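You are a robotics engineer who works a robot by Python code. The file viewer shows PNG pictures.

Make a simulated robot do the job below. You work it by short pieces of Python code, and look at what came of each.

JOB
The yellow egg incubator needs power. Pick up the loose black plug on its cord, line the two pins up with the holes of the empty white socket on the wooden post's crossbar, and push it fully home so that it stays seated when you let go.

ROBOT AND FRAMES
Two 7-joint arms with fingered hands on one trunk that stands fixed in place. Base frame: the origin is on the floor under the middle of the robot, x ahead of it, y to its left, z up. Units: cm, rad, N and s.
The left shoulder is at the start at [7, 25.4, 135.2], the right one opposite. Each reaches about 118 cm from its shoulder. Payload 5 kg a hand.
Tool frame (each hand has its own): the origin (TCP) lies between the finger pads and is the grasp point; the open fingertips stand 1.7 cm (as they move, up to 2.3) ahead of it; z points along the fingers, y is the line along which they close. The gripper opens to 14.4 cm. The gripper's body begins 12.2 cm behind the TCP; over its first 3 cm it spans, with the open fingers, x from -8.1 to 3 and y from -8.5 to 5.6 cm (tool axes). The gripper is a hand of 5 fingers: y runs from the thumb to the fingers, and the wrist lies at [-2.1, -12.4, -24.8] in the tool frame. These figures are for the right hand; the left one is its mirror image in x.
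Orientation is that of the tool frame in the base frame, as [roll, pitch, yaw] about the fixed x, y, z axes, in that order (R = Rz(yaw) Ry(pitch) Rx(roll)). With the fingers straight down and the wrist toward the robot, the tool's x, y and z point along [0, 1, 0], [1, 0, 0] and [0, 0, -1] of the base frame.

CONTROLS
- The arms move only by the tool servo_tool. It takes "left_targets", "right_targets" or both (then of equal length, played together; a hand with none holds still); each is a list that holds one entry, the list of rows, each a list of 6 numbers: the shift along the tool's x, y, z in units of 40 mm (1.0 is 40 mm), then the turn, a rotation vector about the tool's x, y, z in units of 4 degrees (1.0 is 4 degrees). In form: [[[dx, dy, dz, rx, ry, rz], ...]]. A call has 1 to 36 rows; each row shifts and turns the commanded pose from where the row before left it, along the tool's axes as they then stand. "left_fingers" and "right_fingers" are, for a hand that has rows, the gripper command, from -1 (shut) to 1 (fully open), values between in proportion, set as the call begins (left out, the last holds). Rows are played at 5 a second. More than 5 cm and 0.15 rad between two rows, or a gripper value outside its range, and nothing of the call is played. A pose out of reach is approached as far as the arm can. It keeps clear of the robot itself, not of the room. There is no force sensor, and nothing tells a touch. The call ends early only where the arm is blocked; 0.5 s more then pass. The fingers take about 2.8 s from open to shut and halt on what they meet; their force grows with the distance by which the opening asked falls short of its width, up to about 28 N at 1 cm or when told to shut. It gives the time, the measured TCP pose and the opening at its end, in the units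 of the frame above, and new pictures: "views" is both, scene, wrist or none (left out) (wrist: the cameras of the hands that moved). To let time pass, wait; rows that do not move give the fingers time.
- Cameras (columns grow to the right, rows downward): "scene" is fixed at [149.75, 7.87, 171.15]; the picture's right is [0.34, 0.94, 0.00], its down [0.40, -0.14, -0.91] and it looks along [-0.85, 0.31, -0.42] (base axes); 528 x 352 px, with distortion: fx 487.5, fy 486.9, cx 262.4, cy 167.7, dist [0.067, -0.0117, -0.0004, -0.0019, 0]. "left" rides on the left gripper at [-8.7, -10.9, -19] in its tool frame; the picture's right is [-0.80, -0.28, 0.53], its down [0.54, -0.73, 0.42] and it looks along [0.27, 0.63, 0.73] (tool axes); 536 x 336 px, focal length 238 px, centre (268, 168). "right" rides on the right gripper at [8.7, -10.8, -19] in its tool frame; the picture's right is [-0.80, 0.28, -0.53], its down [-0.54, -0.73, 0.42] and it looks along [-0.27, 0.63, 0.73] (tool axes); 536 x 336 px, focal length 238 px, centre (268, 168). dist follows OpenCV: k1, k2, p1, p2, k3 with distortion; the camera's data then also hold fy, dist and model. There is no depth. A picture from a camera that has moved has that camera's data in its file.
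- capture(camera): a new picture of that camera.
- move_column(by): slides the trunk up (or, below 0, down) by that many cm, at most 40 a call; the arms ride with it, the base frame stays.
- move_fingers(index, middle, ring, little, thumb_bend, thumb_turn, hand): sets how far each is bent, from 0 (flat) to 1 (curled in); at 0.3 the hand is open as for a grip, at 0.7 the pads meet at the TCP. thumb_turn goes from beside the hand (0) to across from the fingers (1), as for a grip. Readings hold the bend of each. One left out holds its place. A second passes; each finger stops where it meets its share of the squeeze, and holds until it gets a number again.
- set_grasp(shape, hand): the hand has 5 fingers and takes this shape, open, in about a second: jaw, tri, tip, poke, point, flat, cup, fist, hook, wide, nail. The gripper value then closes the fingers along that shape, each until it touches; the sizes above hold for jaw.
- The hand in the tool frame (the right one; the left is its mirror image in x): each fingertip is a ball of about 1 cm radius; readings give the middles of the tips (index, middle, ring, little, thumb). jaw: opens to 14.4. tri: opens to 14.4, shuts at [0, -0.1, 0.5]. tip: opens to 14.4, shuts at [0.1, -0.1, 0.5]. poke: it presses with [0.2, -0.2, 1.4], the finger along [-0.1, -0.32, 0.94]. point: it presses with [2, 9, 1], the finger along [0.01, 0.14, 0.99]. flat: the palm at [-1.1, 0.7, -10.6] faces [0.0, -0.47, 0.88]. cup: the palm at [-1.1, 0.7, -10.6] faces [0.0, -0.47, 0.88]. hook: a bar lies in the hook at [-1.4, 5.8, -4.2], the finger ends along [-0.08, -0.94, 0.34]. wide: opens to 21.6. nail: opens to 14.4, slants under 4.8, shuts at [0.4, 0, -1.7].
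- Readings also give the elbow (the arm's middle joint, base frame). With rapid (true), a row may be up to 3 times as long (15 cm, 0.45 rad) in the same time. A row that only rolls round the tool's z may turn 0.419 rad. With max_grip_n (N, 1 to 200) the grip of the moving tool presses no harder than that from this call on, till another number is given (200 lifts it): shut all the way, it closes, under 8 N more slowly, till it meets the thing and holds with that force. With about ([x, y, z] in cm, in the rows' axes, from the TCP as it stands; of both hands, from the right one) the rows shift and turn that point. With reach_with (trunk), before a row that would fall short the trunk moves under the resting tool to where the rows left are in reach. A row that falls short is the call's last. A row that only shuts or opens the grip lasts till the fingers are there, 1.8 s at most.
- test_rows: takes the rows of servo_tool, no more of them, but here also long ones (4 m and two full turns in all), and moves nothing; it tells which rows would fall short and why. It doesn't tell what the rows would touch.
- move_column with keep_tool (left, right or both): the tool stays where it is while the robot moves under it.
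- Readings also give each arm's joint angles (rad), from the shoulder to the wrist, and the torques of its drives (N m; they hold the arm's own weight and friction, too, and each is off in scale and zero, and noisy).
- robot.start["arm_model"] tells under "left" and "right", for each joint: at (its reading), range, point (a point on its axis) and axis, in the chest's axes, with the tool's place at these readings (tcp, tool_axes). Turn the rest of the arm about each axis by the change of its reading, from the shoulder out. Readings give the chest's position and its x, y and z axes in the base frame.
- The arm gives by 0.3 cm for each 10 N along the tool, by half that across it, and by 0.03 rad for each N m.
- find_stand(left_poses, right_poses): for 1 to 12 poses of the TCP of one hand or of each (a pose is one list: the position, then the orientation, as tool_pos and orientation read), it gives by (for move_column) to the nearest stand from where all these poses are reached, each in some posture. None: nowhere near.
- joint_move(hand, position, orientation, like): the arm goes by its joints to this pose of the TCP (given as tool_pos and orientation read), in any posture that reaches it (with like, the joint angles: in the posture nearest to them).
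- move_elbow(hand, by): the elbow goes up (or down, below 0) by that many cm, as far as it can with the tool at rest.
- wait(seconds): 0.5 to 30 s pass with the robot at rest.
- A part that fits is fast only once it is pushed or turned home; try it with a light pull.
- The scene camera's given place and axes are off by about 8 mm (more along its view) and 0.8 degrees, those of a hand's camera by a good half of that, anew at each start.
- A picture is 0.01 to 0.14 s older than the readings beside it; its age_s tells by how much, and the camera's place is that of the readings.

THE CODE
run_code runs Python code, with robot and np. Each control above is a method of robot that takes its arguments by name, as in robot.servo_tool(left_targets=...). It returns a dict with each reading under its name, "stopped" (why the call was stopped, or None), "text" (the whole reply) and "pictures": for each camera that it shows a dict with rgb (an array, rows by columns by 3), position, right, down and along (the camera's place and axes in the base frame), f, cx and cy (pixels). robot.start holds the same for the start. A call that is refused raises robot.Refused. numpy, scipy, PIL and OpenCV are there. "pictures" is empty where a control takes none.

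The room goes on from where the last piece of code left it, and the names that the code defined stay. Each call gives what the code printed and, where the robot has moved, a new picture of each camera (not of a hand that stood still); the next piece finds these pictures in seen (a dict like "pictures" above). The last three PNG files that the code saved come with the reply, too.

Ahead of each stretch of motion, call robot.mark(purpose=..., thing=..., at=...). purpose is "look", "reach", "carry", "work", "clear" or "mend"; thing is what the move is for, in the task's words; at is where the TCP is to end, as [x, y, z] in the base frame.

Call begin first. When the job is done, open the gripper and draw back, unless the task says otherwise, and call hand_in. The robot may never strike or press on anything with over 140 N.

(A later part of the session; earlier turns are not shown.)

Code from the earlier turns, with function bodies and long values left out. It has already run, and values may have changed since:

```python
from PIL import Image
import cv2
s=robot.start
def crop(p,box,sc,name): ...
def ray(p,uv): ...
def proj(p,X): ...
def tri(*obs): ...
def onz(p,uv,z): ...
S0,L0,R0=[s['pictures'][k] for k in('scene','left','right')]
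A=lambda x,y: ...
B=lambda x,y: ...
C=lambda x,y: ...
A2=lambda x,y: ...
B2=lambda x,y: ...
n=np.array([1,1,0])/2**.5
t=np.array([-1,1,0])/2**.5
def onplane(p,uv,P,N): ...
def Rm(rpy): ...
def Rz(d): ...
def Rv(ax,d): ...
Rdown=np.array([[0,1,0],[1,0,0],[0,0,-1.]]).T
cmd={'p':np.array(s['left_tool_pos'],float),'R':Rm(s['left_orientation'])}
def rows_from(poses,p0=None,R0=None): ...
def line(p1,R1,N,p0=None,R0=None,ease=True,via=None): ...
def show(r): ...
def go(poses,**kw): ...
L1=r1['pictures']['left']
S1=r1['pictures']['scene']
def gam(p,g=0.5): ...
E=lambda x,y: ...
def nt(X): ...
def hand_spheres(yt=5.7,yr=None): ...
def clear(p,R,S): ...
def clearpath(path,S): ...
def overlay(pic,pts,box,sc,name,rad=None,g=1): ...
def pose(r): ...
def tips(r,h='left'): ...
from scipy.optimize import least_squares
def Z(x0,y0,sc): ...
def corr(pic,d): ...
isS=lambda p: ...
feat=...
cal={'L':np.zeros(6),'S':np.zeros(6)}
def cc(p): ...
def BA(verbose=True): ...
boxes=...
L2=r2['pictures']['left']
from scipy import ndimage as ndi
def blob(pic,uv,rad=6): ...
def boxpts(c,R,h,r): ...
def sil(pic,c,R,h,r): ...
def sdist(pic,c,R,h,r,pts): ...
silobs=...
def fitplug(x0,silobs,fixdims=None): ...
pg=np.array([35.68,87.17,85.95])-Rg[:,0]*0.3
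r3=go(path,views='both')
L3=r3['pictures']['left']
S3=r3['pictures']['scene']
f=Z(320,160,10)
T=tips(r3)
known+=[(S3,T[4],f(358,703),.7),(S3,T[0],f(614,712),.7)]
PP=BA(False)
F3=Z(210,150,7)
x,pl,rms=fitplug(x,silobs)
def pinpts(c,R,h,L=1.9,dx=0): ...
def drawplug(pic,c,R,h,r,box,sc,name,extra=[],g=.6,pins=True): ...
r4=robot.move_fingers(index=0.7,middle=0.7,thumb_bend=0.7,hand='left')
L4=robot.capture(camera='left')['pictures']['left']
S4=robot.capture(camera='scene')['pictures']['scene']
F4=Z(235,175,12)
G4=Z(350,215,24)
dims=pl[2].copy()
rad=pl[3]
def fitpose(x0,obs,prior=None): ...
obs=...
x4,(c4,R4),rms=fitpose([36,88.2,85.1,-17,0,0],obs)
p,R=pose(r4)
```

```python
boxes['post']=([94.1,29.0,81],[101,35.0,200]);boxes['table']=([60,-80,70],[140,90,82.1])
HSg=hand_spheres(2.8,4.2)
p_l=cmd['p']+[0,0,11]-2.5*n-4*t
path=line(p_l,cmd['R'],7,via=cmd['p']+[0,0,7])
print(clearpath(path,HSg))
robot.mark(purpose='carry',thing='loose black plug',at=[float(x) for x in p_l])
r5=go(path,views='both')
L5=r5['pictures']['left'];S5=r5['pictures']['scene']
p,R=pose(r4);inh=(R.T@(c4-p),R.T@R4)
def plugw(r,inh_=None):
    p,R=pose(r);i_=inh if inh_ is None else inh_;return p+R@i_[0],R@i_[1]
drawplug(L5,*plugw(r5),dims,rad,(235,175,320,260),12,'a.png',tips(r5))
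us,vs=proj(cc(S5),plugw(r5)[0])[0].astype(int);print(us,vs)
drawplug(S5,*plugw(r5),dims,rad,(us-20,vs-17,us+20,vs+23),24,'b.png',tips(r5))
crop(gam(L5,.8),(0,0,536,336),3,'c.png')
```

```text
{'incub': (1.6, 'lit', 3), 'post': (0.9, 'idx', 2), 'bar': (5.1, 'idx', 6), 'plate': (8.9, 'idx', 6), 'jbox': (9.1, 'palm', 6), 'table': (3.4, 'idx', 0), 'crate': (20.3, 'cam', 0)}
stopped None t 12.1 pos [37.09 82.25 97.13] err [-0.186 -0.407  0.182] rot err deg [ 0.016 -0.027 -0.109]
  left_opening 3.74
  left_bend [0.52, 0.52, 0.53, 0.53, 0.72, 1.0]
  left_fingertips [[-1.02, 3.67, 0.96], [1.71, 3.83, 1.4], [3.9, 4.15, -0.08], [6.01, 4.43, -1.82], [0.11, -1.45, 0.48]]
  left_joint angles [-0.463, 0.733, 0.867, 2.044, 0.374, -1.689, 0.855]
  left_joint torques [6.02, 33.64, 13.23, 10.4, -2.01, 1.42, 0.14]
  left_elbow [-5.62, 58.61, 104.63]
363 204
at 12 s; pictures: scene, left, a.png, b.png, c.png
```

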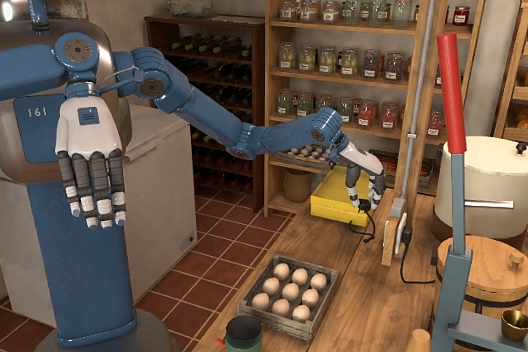

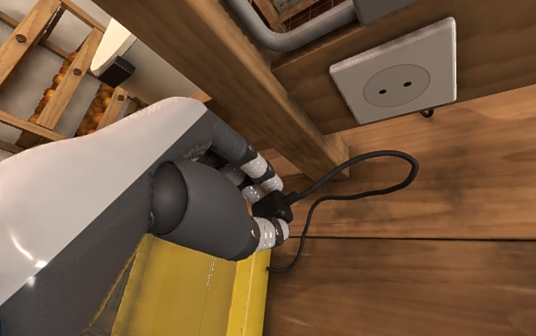

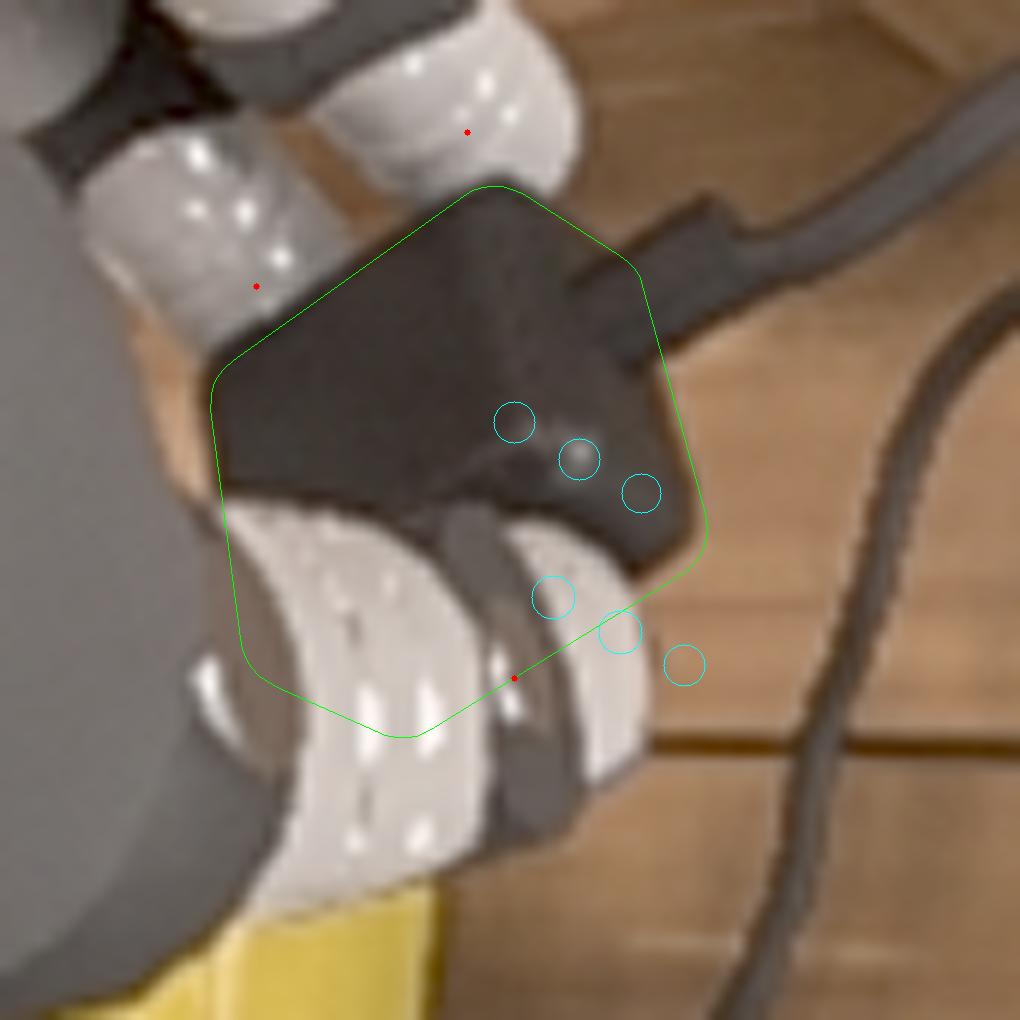

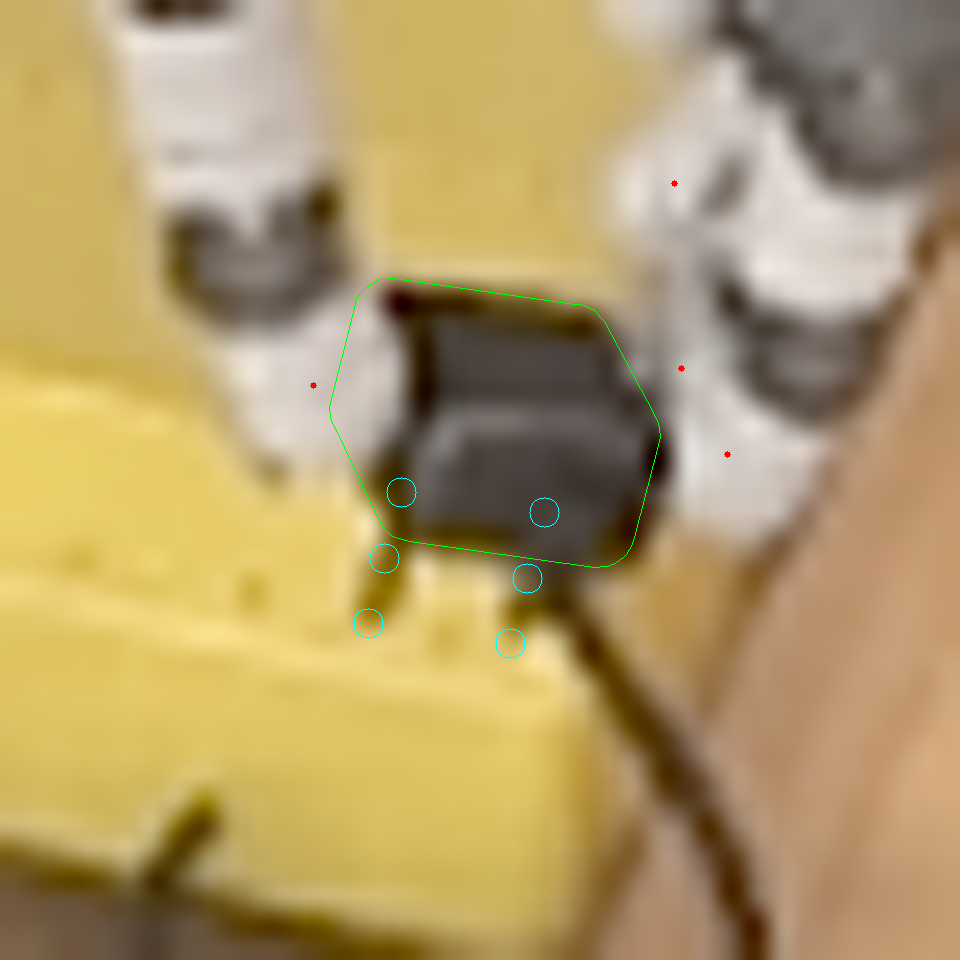

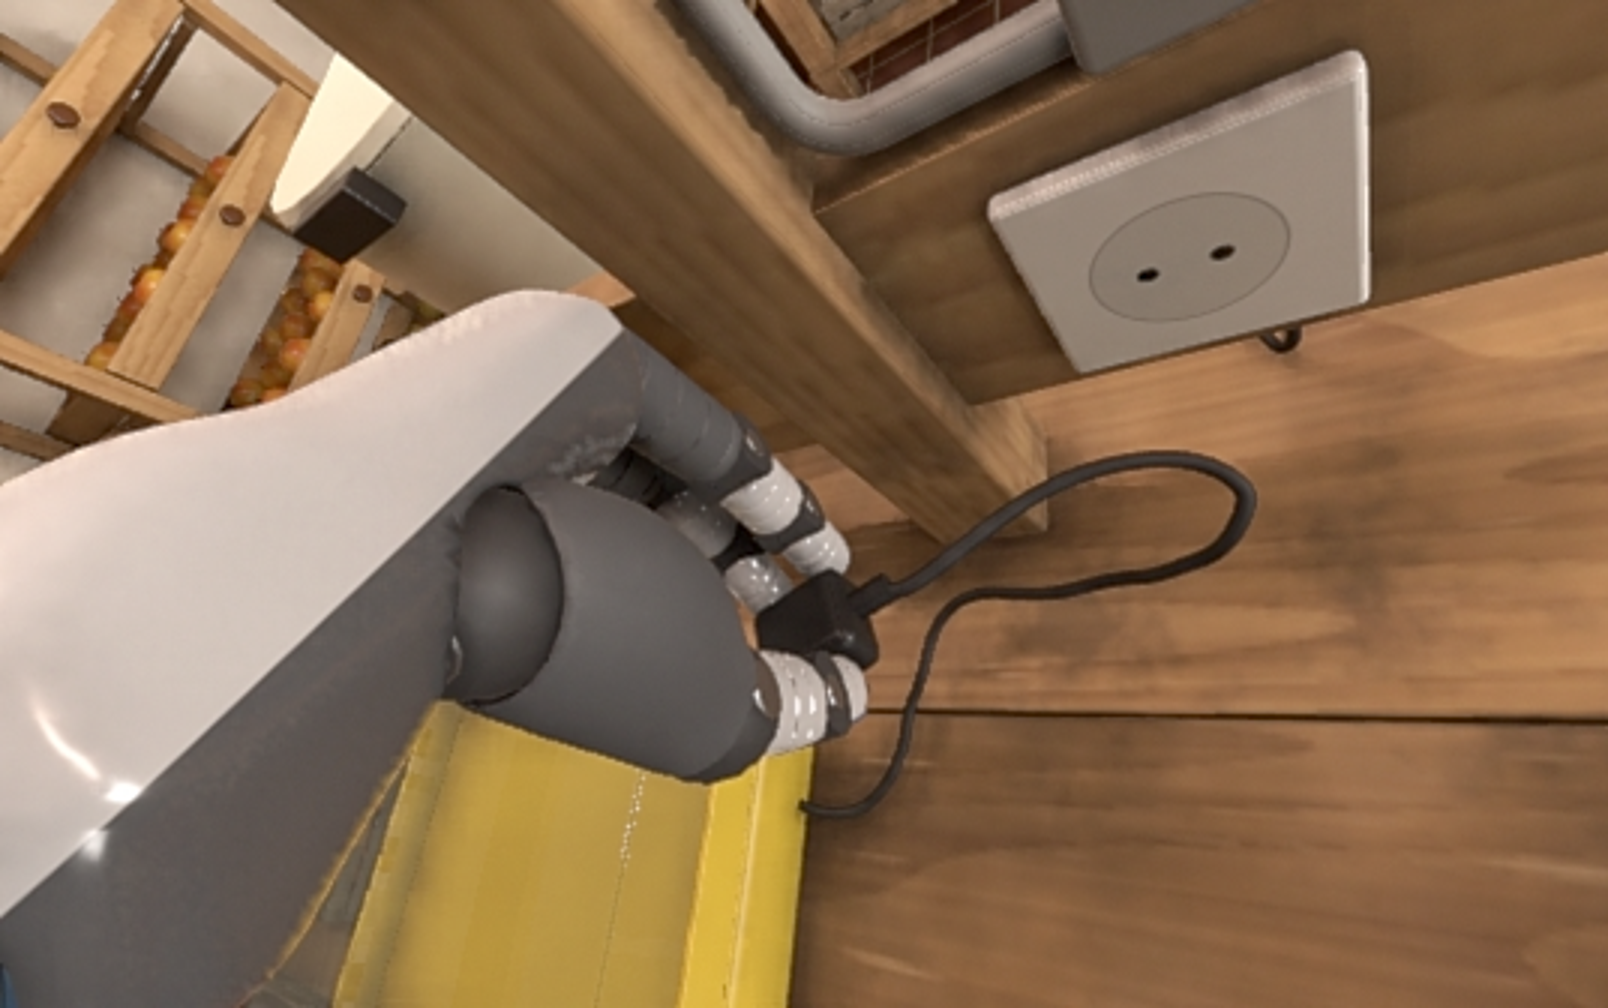

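```python
feat['hR'].append((L5,blob(L5,C(1222,252),7),.25));feat['hL'].append((L5,blob(L5,C(1147,274),7),.25))
feat['pl_bl'].append((L5,C(1082,374),.8));feat['pl_br'].append((L5,C(1371,303),.8))
feat['postR'].append((L5,C(1047,531),1))
G5=Z(us-20,vs-17,24)
known+=[(S5,tips(r5)[4],G5(318,395),.7),(S5,tips(r5)[0],G5(735,465),.7)]
PP=BA(True)
def edge_snap(pic,pts,c,R,half=2.5):
    g=ndi.gaussian_filter(pic['rgb'].astype(float).mean(2),0.5);_,eq=sil(cc(pic),c,R,dims,rad);out=[]
    for q in pts:
        q=np.array(q);k=np.argmax(eq[:,:2]@q+eq[:,2]);nn=eq[k,:2];ss=np.arange(-half,half+.01,.1)
        pr=ndi.map_coordinates(g,[(q[1]+ss*nn[1]),(q[0]+ss*nn[0])],order=3)
        d=np.gradient(pr);out.append(q+nn*ss[np.argmax(d)])
    return out
c5,R5=plugw(r5)
ptsL=edge_snap(L5,[F4(*q) for q in [(225,343),(300,295),(350,258),(400,225),(460,188),(497,178),(540,195),(580,218),(665,385),(680,440),(694,500),(695,535),(670,562),(645,580),(200,385),(207,430),(212,470)]],c5,R5,1.5)
ptsS=edge_snap(S5,[G5(*q) for q in [(420,284),(500,295),(580,305),(615,335),(665,440),(660,500),(640,555),(600,570),(480,560),(430,550)]],c5,R5,1.2)
def fingerprior(r):
    T=tips(r)
    def pr(c,R):
        y=[(R.T@(q-c))[1] for q in T];return np.array([y[0]-2.55,y[1]-2.55,y[4]+2.55])/.15
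    return pr
x5,(c5,R5),rms=fitpose(np.r_[c5,x4[3:]],[(L5,ptsL),(S5,ptsS)],fingerprior(r5));print(x5,rms)
p,R=pose(r5);inh=(R.T@(c5-p),R.T@R5);print(inh)
print('tips in plug',[R5.T@(q-c5) for q in tips(r5)])
drawplug(L5,c5,R5,dims,rad,(235,175,320,260),12,'a.png',tips(r5))
drawplug(S5,c5,R5,dims,rad,(us-20,vs-17,us+20,vs+23),24,'b.png',tips(r5))
```

```text
{'L': array([-0.17 ,  0.104, -0.539, -0.14 ,  0.091,  0.09 ]), 'S': array([-0.102,  0.354,  0.257, -0.189,  0.608,  0.233])} rms 0.5434284450885656
known [[-0.0, -0.6], [0.1, 0.6], [-0.5, -0.2], [-0.3, -0.0], [-0.1, -0.4], [-0.1, 0.4], [1.3, -0.0], [0.8, 0.1], [-0.4, 0.6], [-0.5, 0.6], [1.8, 1.0], [-1.4, -2.3], [0.3, -0.2], [0.2, -0.1], [-0.9, 0.2], [0.3, 0.0], [0.2, -0.4], [0.5, -0.0], [-0.1, -0.3], [-0.3, -0.4]]
hR [53.703 80.44  97.786] [94.854 18.906 97.786] [[0.1, -0.2], [0.0, 0.1], [-0.1, -0.0], [0.1, 0.0]]
hL [52.399 81.854 97.718] [94.931 20.828 97.718] [[-0.1, -0.1], [-0.1, 0.2], [-0.0, -0.0], [0.1, 0.1]]
pl_tr [ 56.085  78.417 101.876] [ 95.108  15.791 101.876] [[0.0, -0.4], [0.4, 0.9], [0.6, 0.4]]
pl_br [55.974 78.122 93.819] [94.82  15.661 93.819] [[0.3, -0.2], [0.5, 0.2], [-0.5, 0.6], [-0.4, -0.3]]
barbot [60.763 74.976 91.819] [95.982 10.05  91.819] [[0.3, -0.1], [0.1, 0.6], [0.3, -0.0]]
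bartop [ 61.016  74.969 103.844] [ 96.155   9.866 103.844] [[-1.1, 0.0], [-0.9, 0.4]]
crate [52.961 66.84  86.206] [84.712  9.814 86.206] [[0.4, -0.1], [-0.6, 0.9], [-0.1, 0.2]]
crate2 [55.643 36.138 86.707] [ 64.9   -13.792  86.707] [[-0.0, -0.0], [-0.0, 0.0]]
crate3 [38.986 52.861 85.814] [64.945  9.811 85.814] [[-1.1, -0.0], [-0.6, 0.2]]
egg [54.444 51.329 84.994] [74.792 -2.202 84.994] [[-0.1, 0.0], [-0.1, 0.0]]
egg2 [53.47  60.171 84.943] [80.356  4.739 84.943] [[-0.0, -0.0], [0.1, -0.2], [-0.2, 0.1]]
inc [30.302 89.596 90.027] [84.781 41.927 90.027] [[-0.1, -0.0], [-0.1, 0.1]]
pl_bl [50.152 83.99  93.893] [94.853 23.927 93.893] [[-0.3, -0.4], [0.6, -0.1], [0.1, 0.3], [-0.9, -0.1]]
postR [45.904 86.121 84.185] [93.356 28.438 84.185] [[1.5, -0.8], [0.9, -0.9], [-0.4, 1.1], [-0.7, -0.3]]
postL [42.098 91.045 82.246] [94.146 34.61  82.246] [[-1.9, 0.6], [0.7, 0.1], [-0.3, -0.1]]
[ 37.021  83.51   95.904 -18.575  -9.969   0.723] 0.4528387322425592
(array([0.373, 1.183, 1.247]), array([[-0.999, -0.034,  0.034],
       [-0.028,  0.985,  0.173],
       [-0.04 ,  0.172, -0.984]]))
tips in plug [array([1.333, 2.447, 0.666]), array([-1.415,  2.587,  0.354]), array([-3.553,  2.572,  1.941]), array([-5.6  ,  2.477,  3.774]), array([ 0.366, -2.715,  0.291])]
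at 12 s; pictures: a.png, b.png
```

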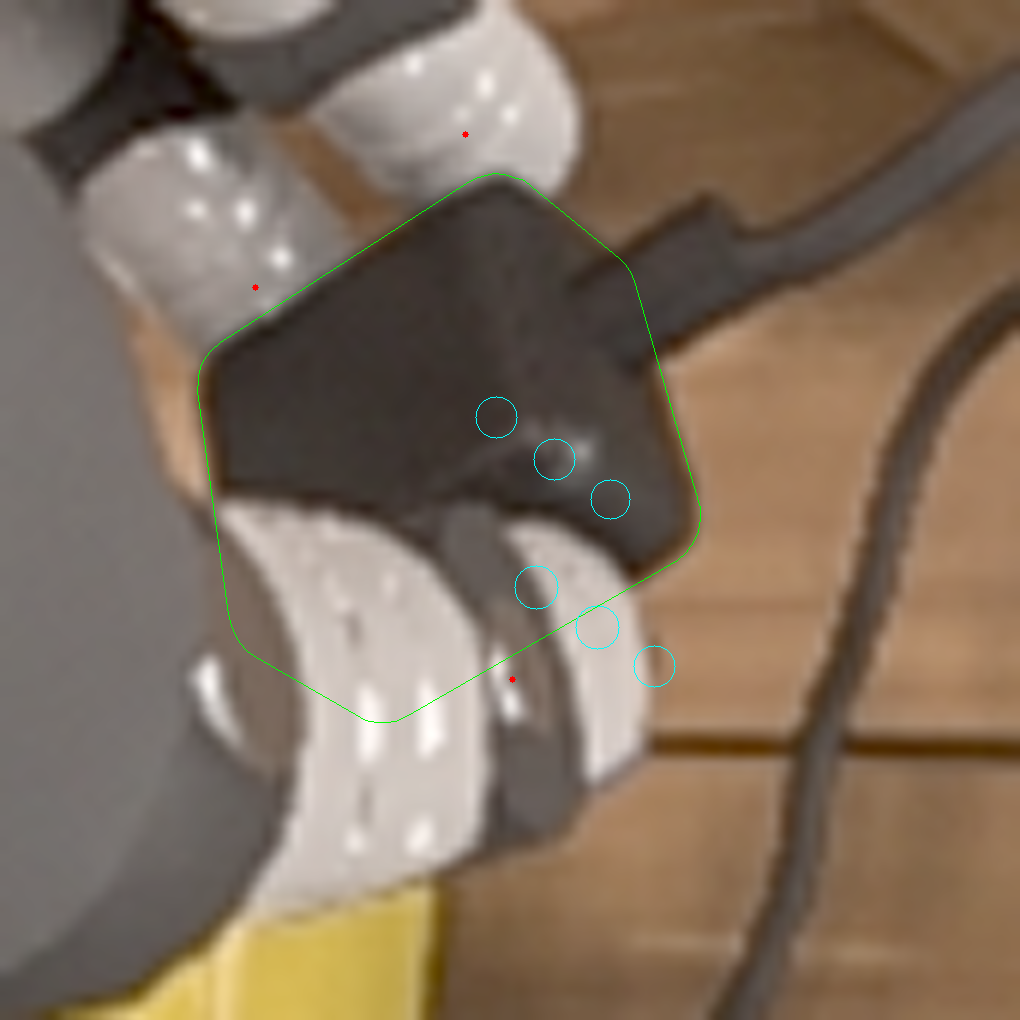

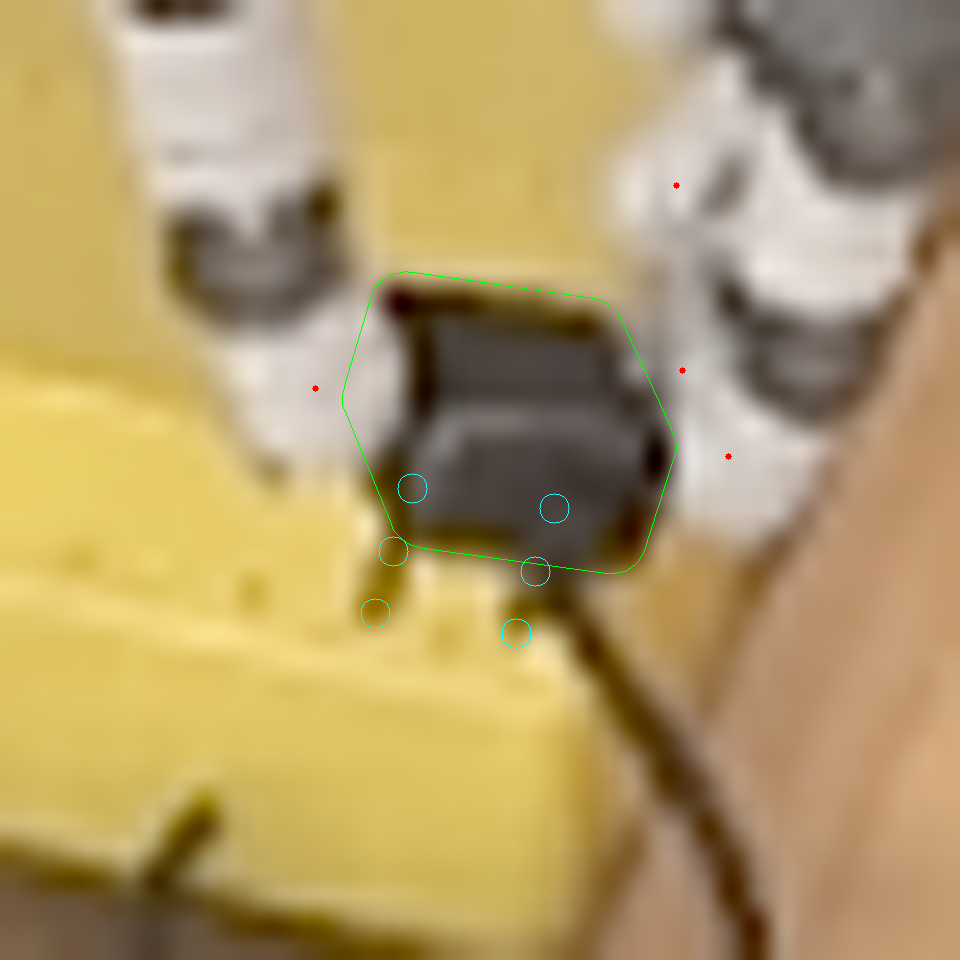

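```python
fa=Z(300,145,10);fb=Z(110,190,5)
for a_,b_ in [((868,178),(118,402)),((855,295),(215,420))]:
    X,e=tri((cc(S1),fa(*a_)),(cc(L1),fb(*b_)));print(nt(X),e)
for q in [(112,505),(108,697),(680,620),(120,330)]:
    print(q,nt(onplane(cc(S1),fa(*q),t*41.9,t)))
hole=(PP['hR']+PP['hL'])/2;print(hole,nt(hole))
def toolfor(gap,up=False,hole_=None,Rp=None,inh_=None):
    # gap: distance between plug face and socket face
    h_=hole if hole_ is None else hole_; i_=inh if inh_ is None else inh_
    if Rp is None: Rp=np.stack([[0,0,1.],t,-n],1) if up else np.stack([[0,0,-1.],-t,-n],1)
    c=h_+Rp[:,2]*(gap+dims[2]);R=Rp@i_[1].T
    return c-R@i_[0],R
for up in (False,True):
    p,R=toolfor(0,up);print(up,np.linalg.det(R),'tcp',nt(p),'wrist',nt(p+R@[2.1,-12.4,-24.8]),'cam',nt(p+R@[-8.7,-10.9,-19]));print(clear(p,R,HSg))
crop(gam(S5,.8),(270,95,400,235),7,'a.png')
crop(gam(S0,.8),(20,20,160,130),7,'b.png')
```

```text
[84.868 68.87  94.985] [0.091 0.091]
[84.874 69.514 90.034] [0.082 0.082]
(112, 505) [65.031 41.9   90.085]
(108, 697) [65.226 41.9   82.433]
(680, 620) [84.795 41.9   90.247]
(120, 330) [65.012 41.9   96.852]
[53.051 81.147 97.752] [94.893 19.867 97.752]
False 1.0 tcp [92.719 21.233 97.298] wrist [70.383 37.778 98.07 ] cam [76.202 34.935 87.554]
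{'incub': (-0.5, 'wrist'), 'post': (2.9, 'thumb'), 'bar': (1.4, 'thumb'), 'plate': (0.3, 'thumb'), 'jbox': (3.1, 'ring'), 'table': (2.6, 'cam'), 'crate': (9.8, 'idx')}
True 1.0 tcp [92.719 18.5   98.206] wrist [70.383  1.956 97.434] cam [ 76.202   4.799 107.95 ]
{'incub': (16.8, 'ring'), 'post': (5.8, 'ring'), 'bar': (1.4, 'thumb'), 'plate': (0.3, 'thumb'), 'jbox': (4.3, 'idx'), 'table': (8.4, 'palm'), 'crate': (4.9, 'palm')}
at 12 s; pictures: a.png, b.png
```

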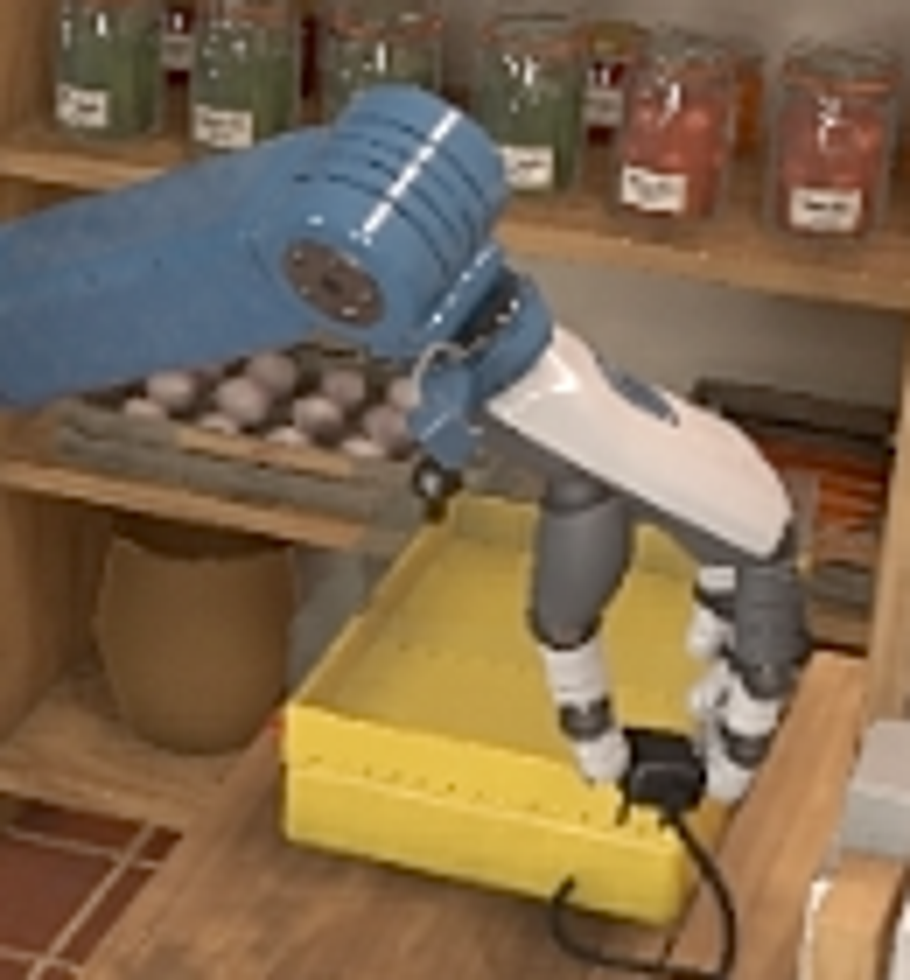

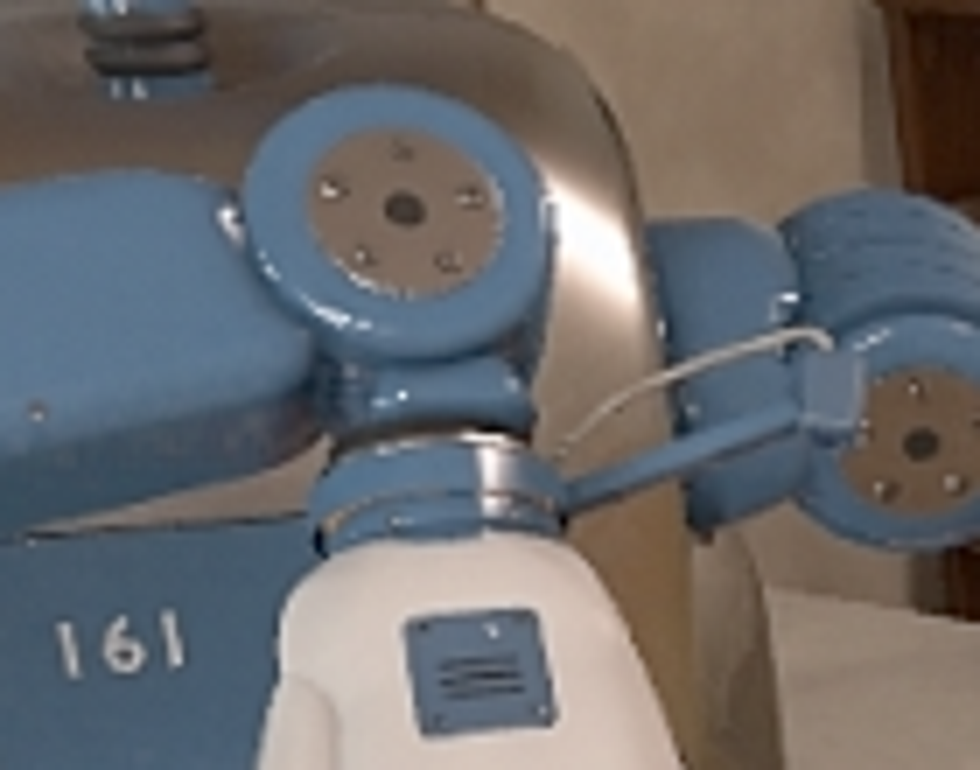

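```python
robot.mark(purpose='mend',thing='loose black plug',at=[float(x) for x in cmd['p']])
r6=robot.move_fingers(index=0.72,middle=0.72,thumb_bend=0.66,hand='left');show(r6)
L6=robot.capture(camera='left')['pictures']['left'];S6=robot.capture(camera='scene')['pictures']['scene']
drawplug(L6,*plugw(r6),dims,rad,(235,175,320,260),12,'a.png',tips(r6))
drawplug(S6,*plugw(r6),dims,rad,(us-20,vs-17,us+20,vs+23),24,'b.png',tips(r6))
```

```text
stopped None t 13.2 pos [37.1  82.27 97.16] err [-0.176 -0.387  0.212] rot err deg [-0.072 -0.119 -0.049]
  left_opening 3.53
  left_bend [0.57, 0.58, 0.53, 0.53, 0.66, 1.0]
  left_fingertips [[-0.93, 2.85, 0.88], [1.52, 2.72, 0.97], [3.9, 4.15, -0.08], [6.01, 4.43, -1.82], [0.22, -1.92, 0.38]]
  left_joint angles [-0.463, 0.733, 0.869, 2.042, 0.377, -1.689, 0.853]
  left_joint torques [5.55, 33.26, 11.99, 10.53, -2.03, 1.25, 0.12]
  left_elbow [-5.62, 58.61, 104.63]
at 13 s; pictures: scene, a.png, b.png
```

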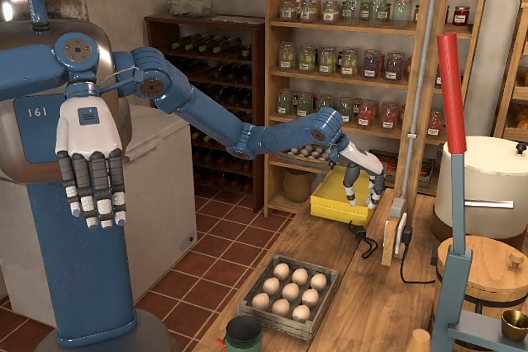

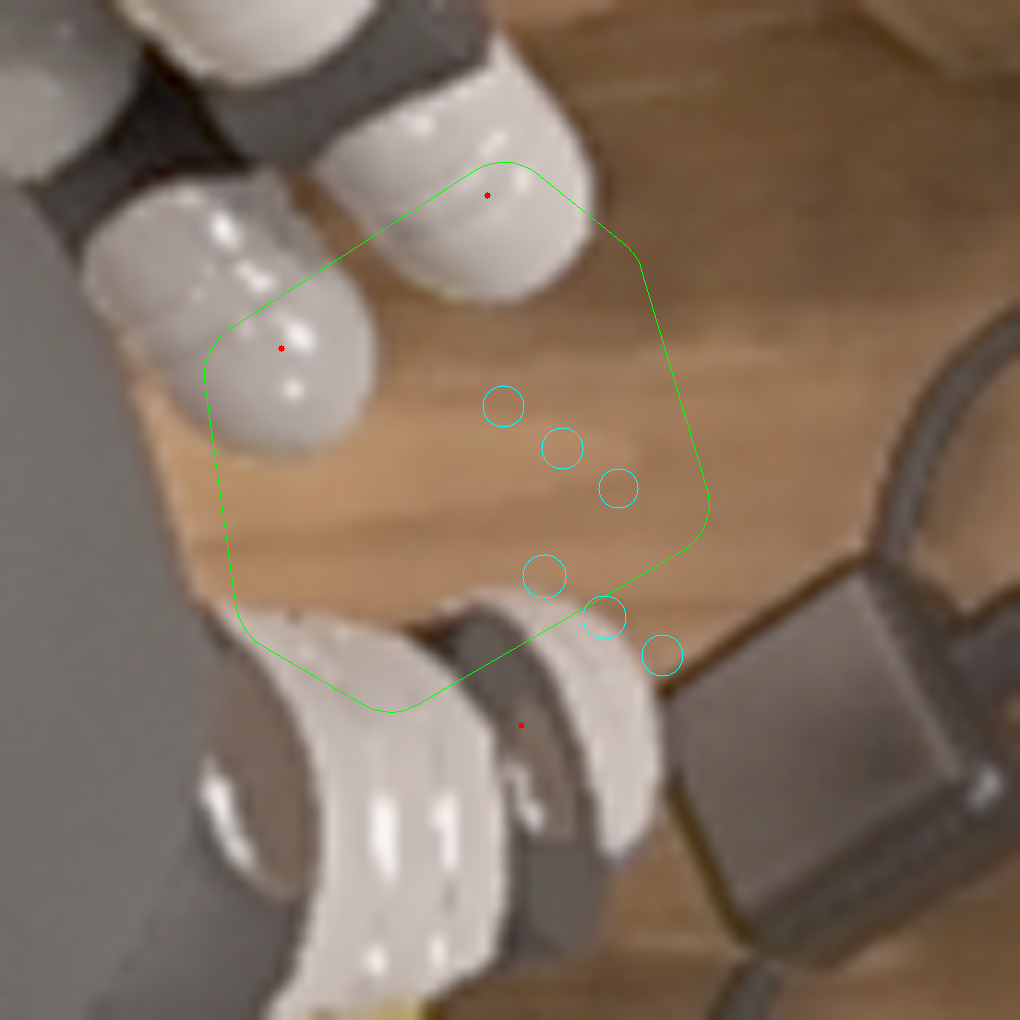

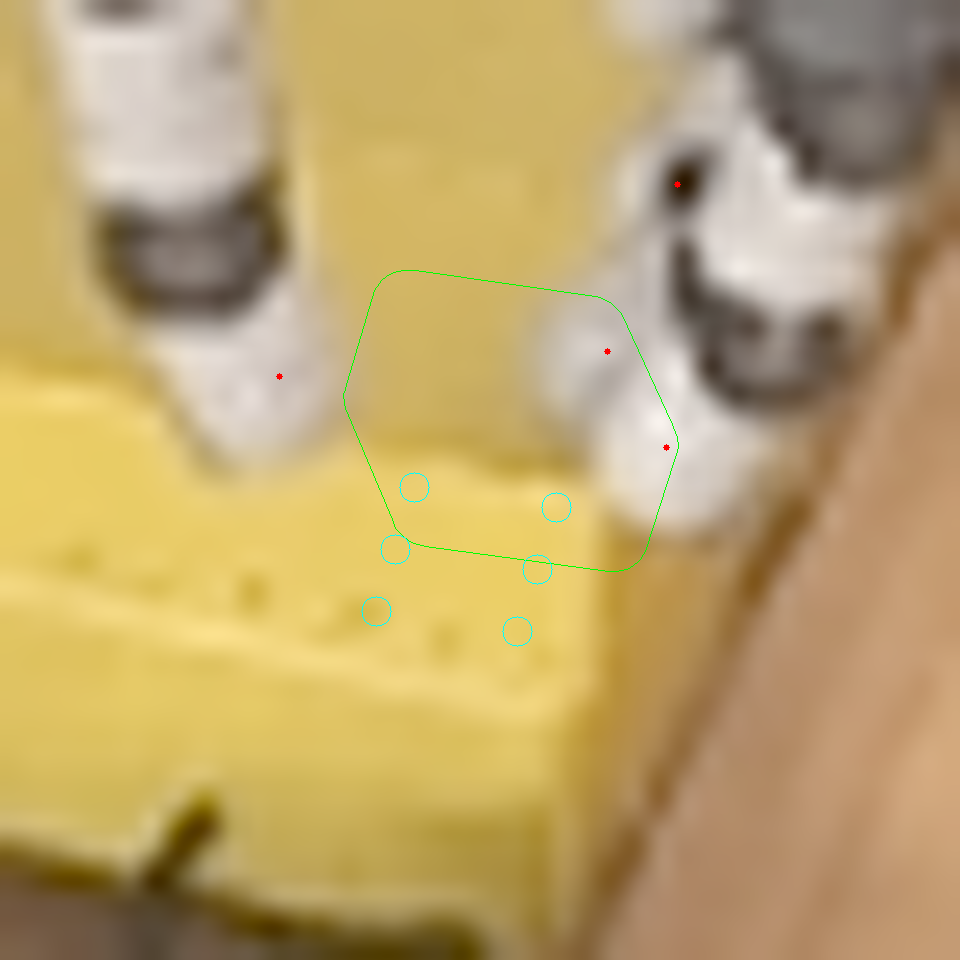

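```python
c_=robot.capture(camera='left');L7=c_['pictures']['left'];S7=robot.capture(camera='scene')['pictures']['scene']
print(c_['text'])
crop(gam(L7,.8),(0,0,536,336),3,'c.png')
crop(gam(L7,.6),(285,200,365,280),12,'a.png')
crop(gam(S7,.6),(340,205,400,265),16,'b.png')
```

```text
taken
at 13 s; pictures: c.png, a.png, b.png
```

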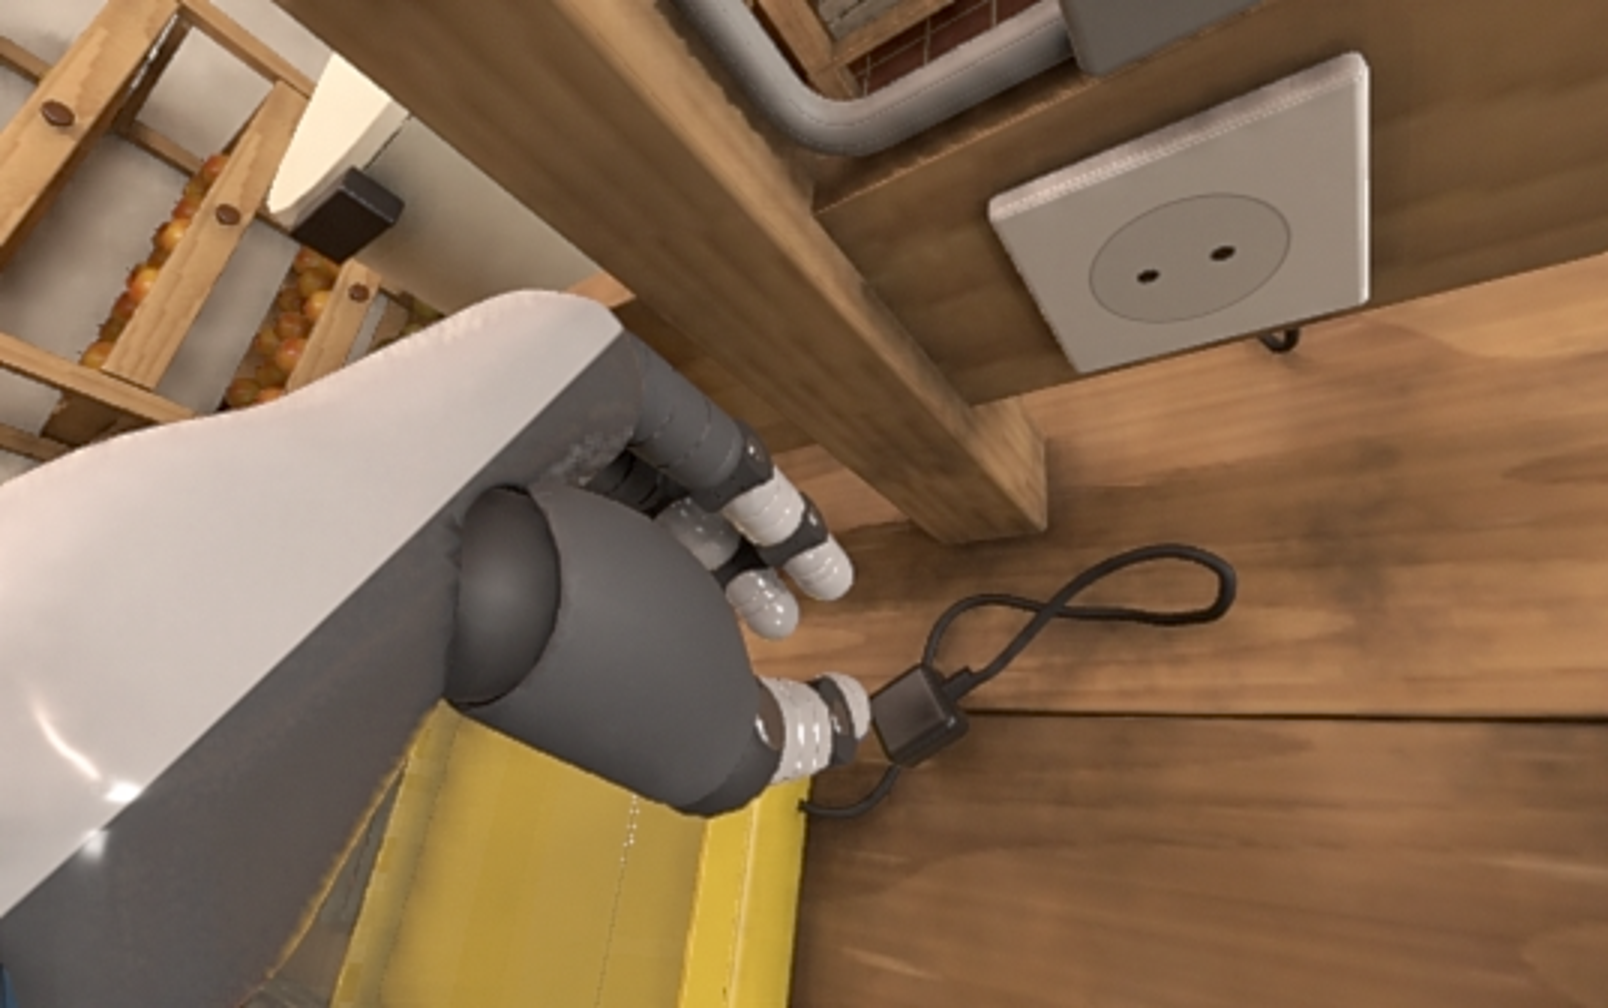

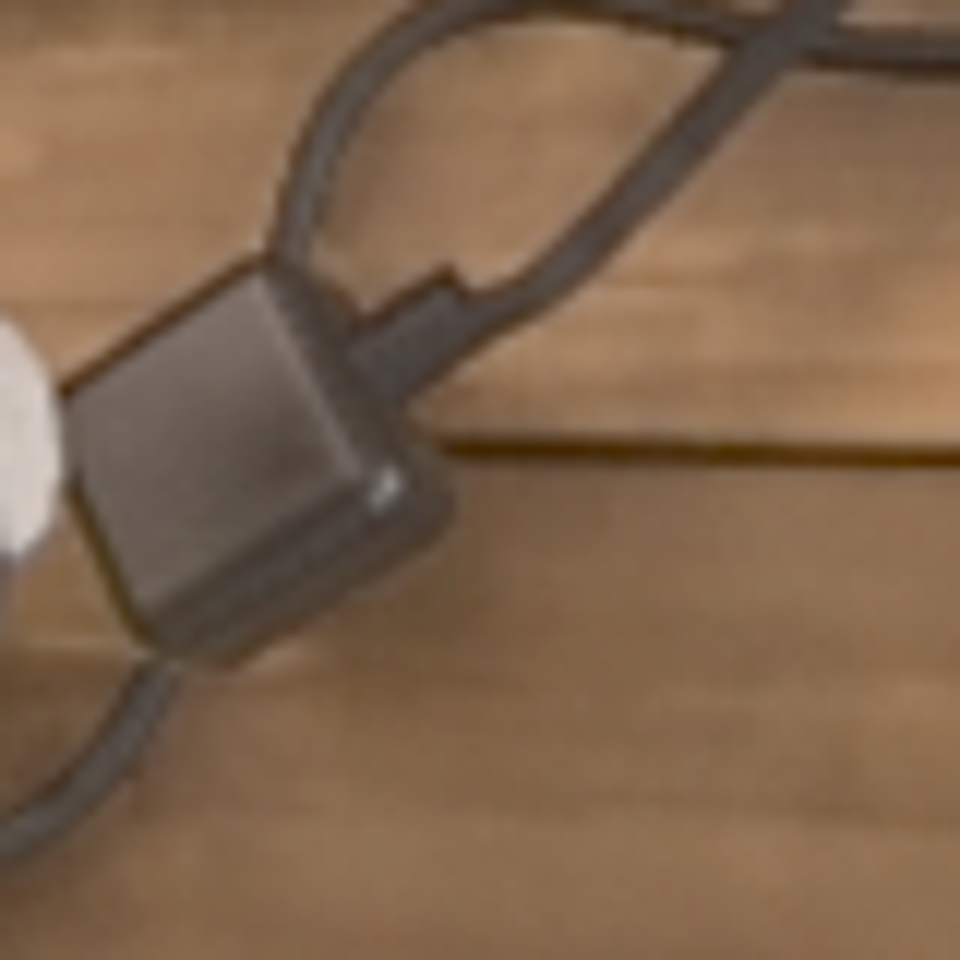

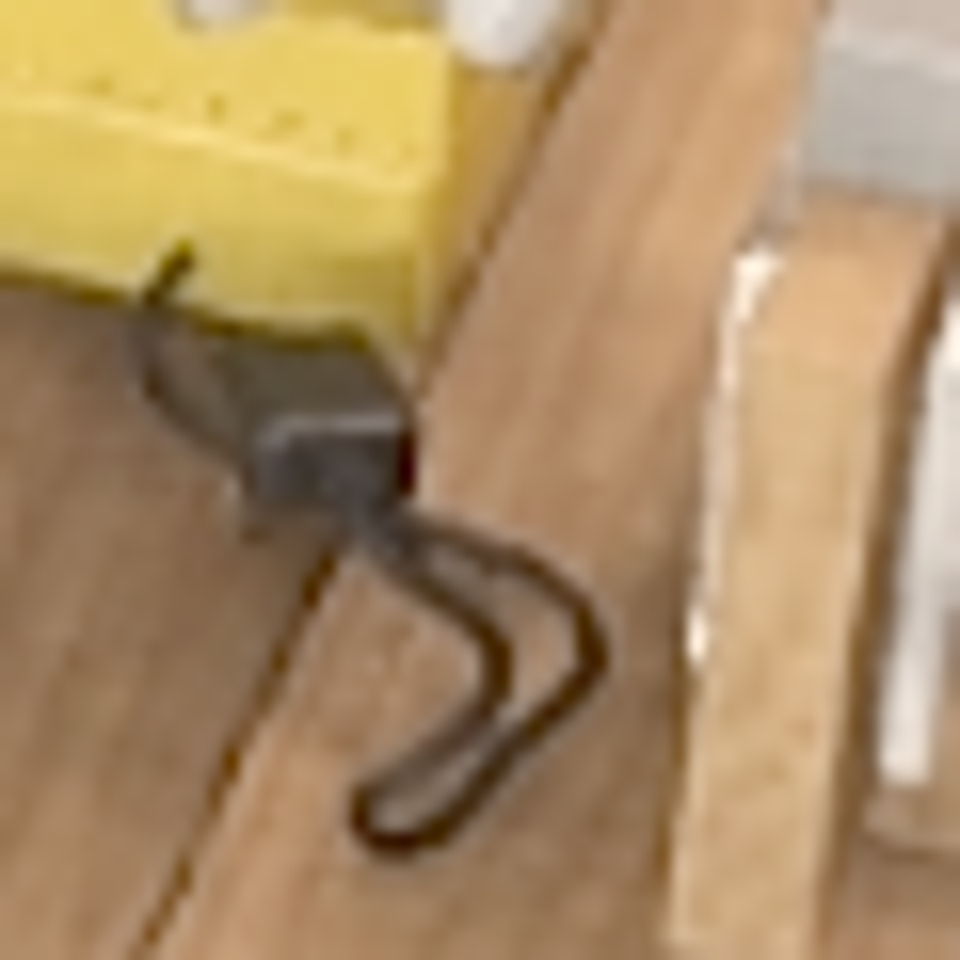

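```python
F7=Z(285,200,12)
x7=np.array([35,83.5,85.1,-17,0,0]);c7=x7[:3];R7=Rz(-17)
pL=[F7(*q) for q in [(90,370),(150,325),(220,275),(255,255),(330,295),(445,460),(458,505),(440,540),(370,582),(290,635),(230,667),(135,630),(100,565),(72,505)]]
pS=[A2(*q) for q in [(250,330),(310,328),(355,328),(390,370),(415,430),(415,480),(290,518)]]
x7,(c7,R7),rms=fitpose(x7,[(L7,pL),(S7,pS)],lambda c,R:np.array([(c[2]-85.1)/.15,R[2,1]/.03]));print(x7,rms,nt(c7))
pL=edge_snap(L7,pL,c7,R7,1.2)
x7,(c7,R7),rms=fitpose(x7,[(L7,pL),(S7,pS)],lambda c,R:np.array([(c[2]-85.1)/.15,R[2,1]/.03]));print(x7,rms,nt(c7))
drawplug(L7,c7,R7,dims,rad,(285,200,345,265),14,'a.png')
p,R=pose(r3);overlay(cc(S3),[p+R@c for c,_,_ in hand_spheres(4.1)],(340,180,400,250),14,'b.png',[r_ for _,r_,_ in hand_spheres(4.1)],.8)
p=np.array(s['right_tool_pos']);R=Rm(s['right_orientation'])
overlay(cc(S0),[p+R@(c*[-1,1,1]) for c,_,_ in hand_spheres(8.2)],(45,90,145,235),7,'c.png',[r_ for _,r_,_ in hand_spheres(8.2)],.8)
boxes['incub']=([65,41.9,81],[84.9,70,95.1])
for th in (62,67,72):
  for ph in (0,5,10):
    Rg=Rz(th)@Rdown@Rv([0,1,0],ph+1e-9)
    cl=clear(c7+[0,0,.8]-.3*Rg[:,0],Rg,hand_spheres(3.8));print(th,ph,cl['incub'],cl['post'])
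```

```text
[ 35.215  84.102  85.012 -10.829  -0.202   6.27 ] 0.6044039109266246 [84.37  34.568 85.012]
[ 35.201  84.089  85.08  -13.936  -0.505  -1.067] 0.7278510725341354 [84.351 34.569 85.08 ]
62 0 (0.3, 'lit') (2.0, 'idx')
62 5 (0.9, 'lit') (1.9, 'idx')
62 10 (1.0, 'lit') (1.8, 'idx')
67 0 (-0.2, 'lit') (2.0, 'idx')
67 5 (0.3, 'lit') (1.9, 'idx')
67 10 (0.4, 'lit') (1.7, 'idx')
72 0 (-0.6, 'lit') (2.3, 'idx')
72 5 (-0.3, 'lit') (2.0, 'idx')
72 10 (-0.1, 'lit') (1.8, 'idx')
at 13 s; pictures: a.png, b.png, c.png
```

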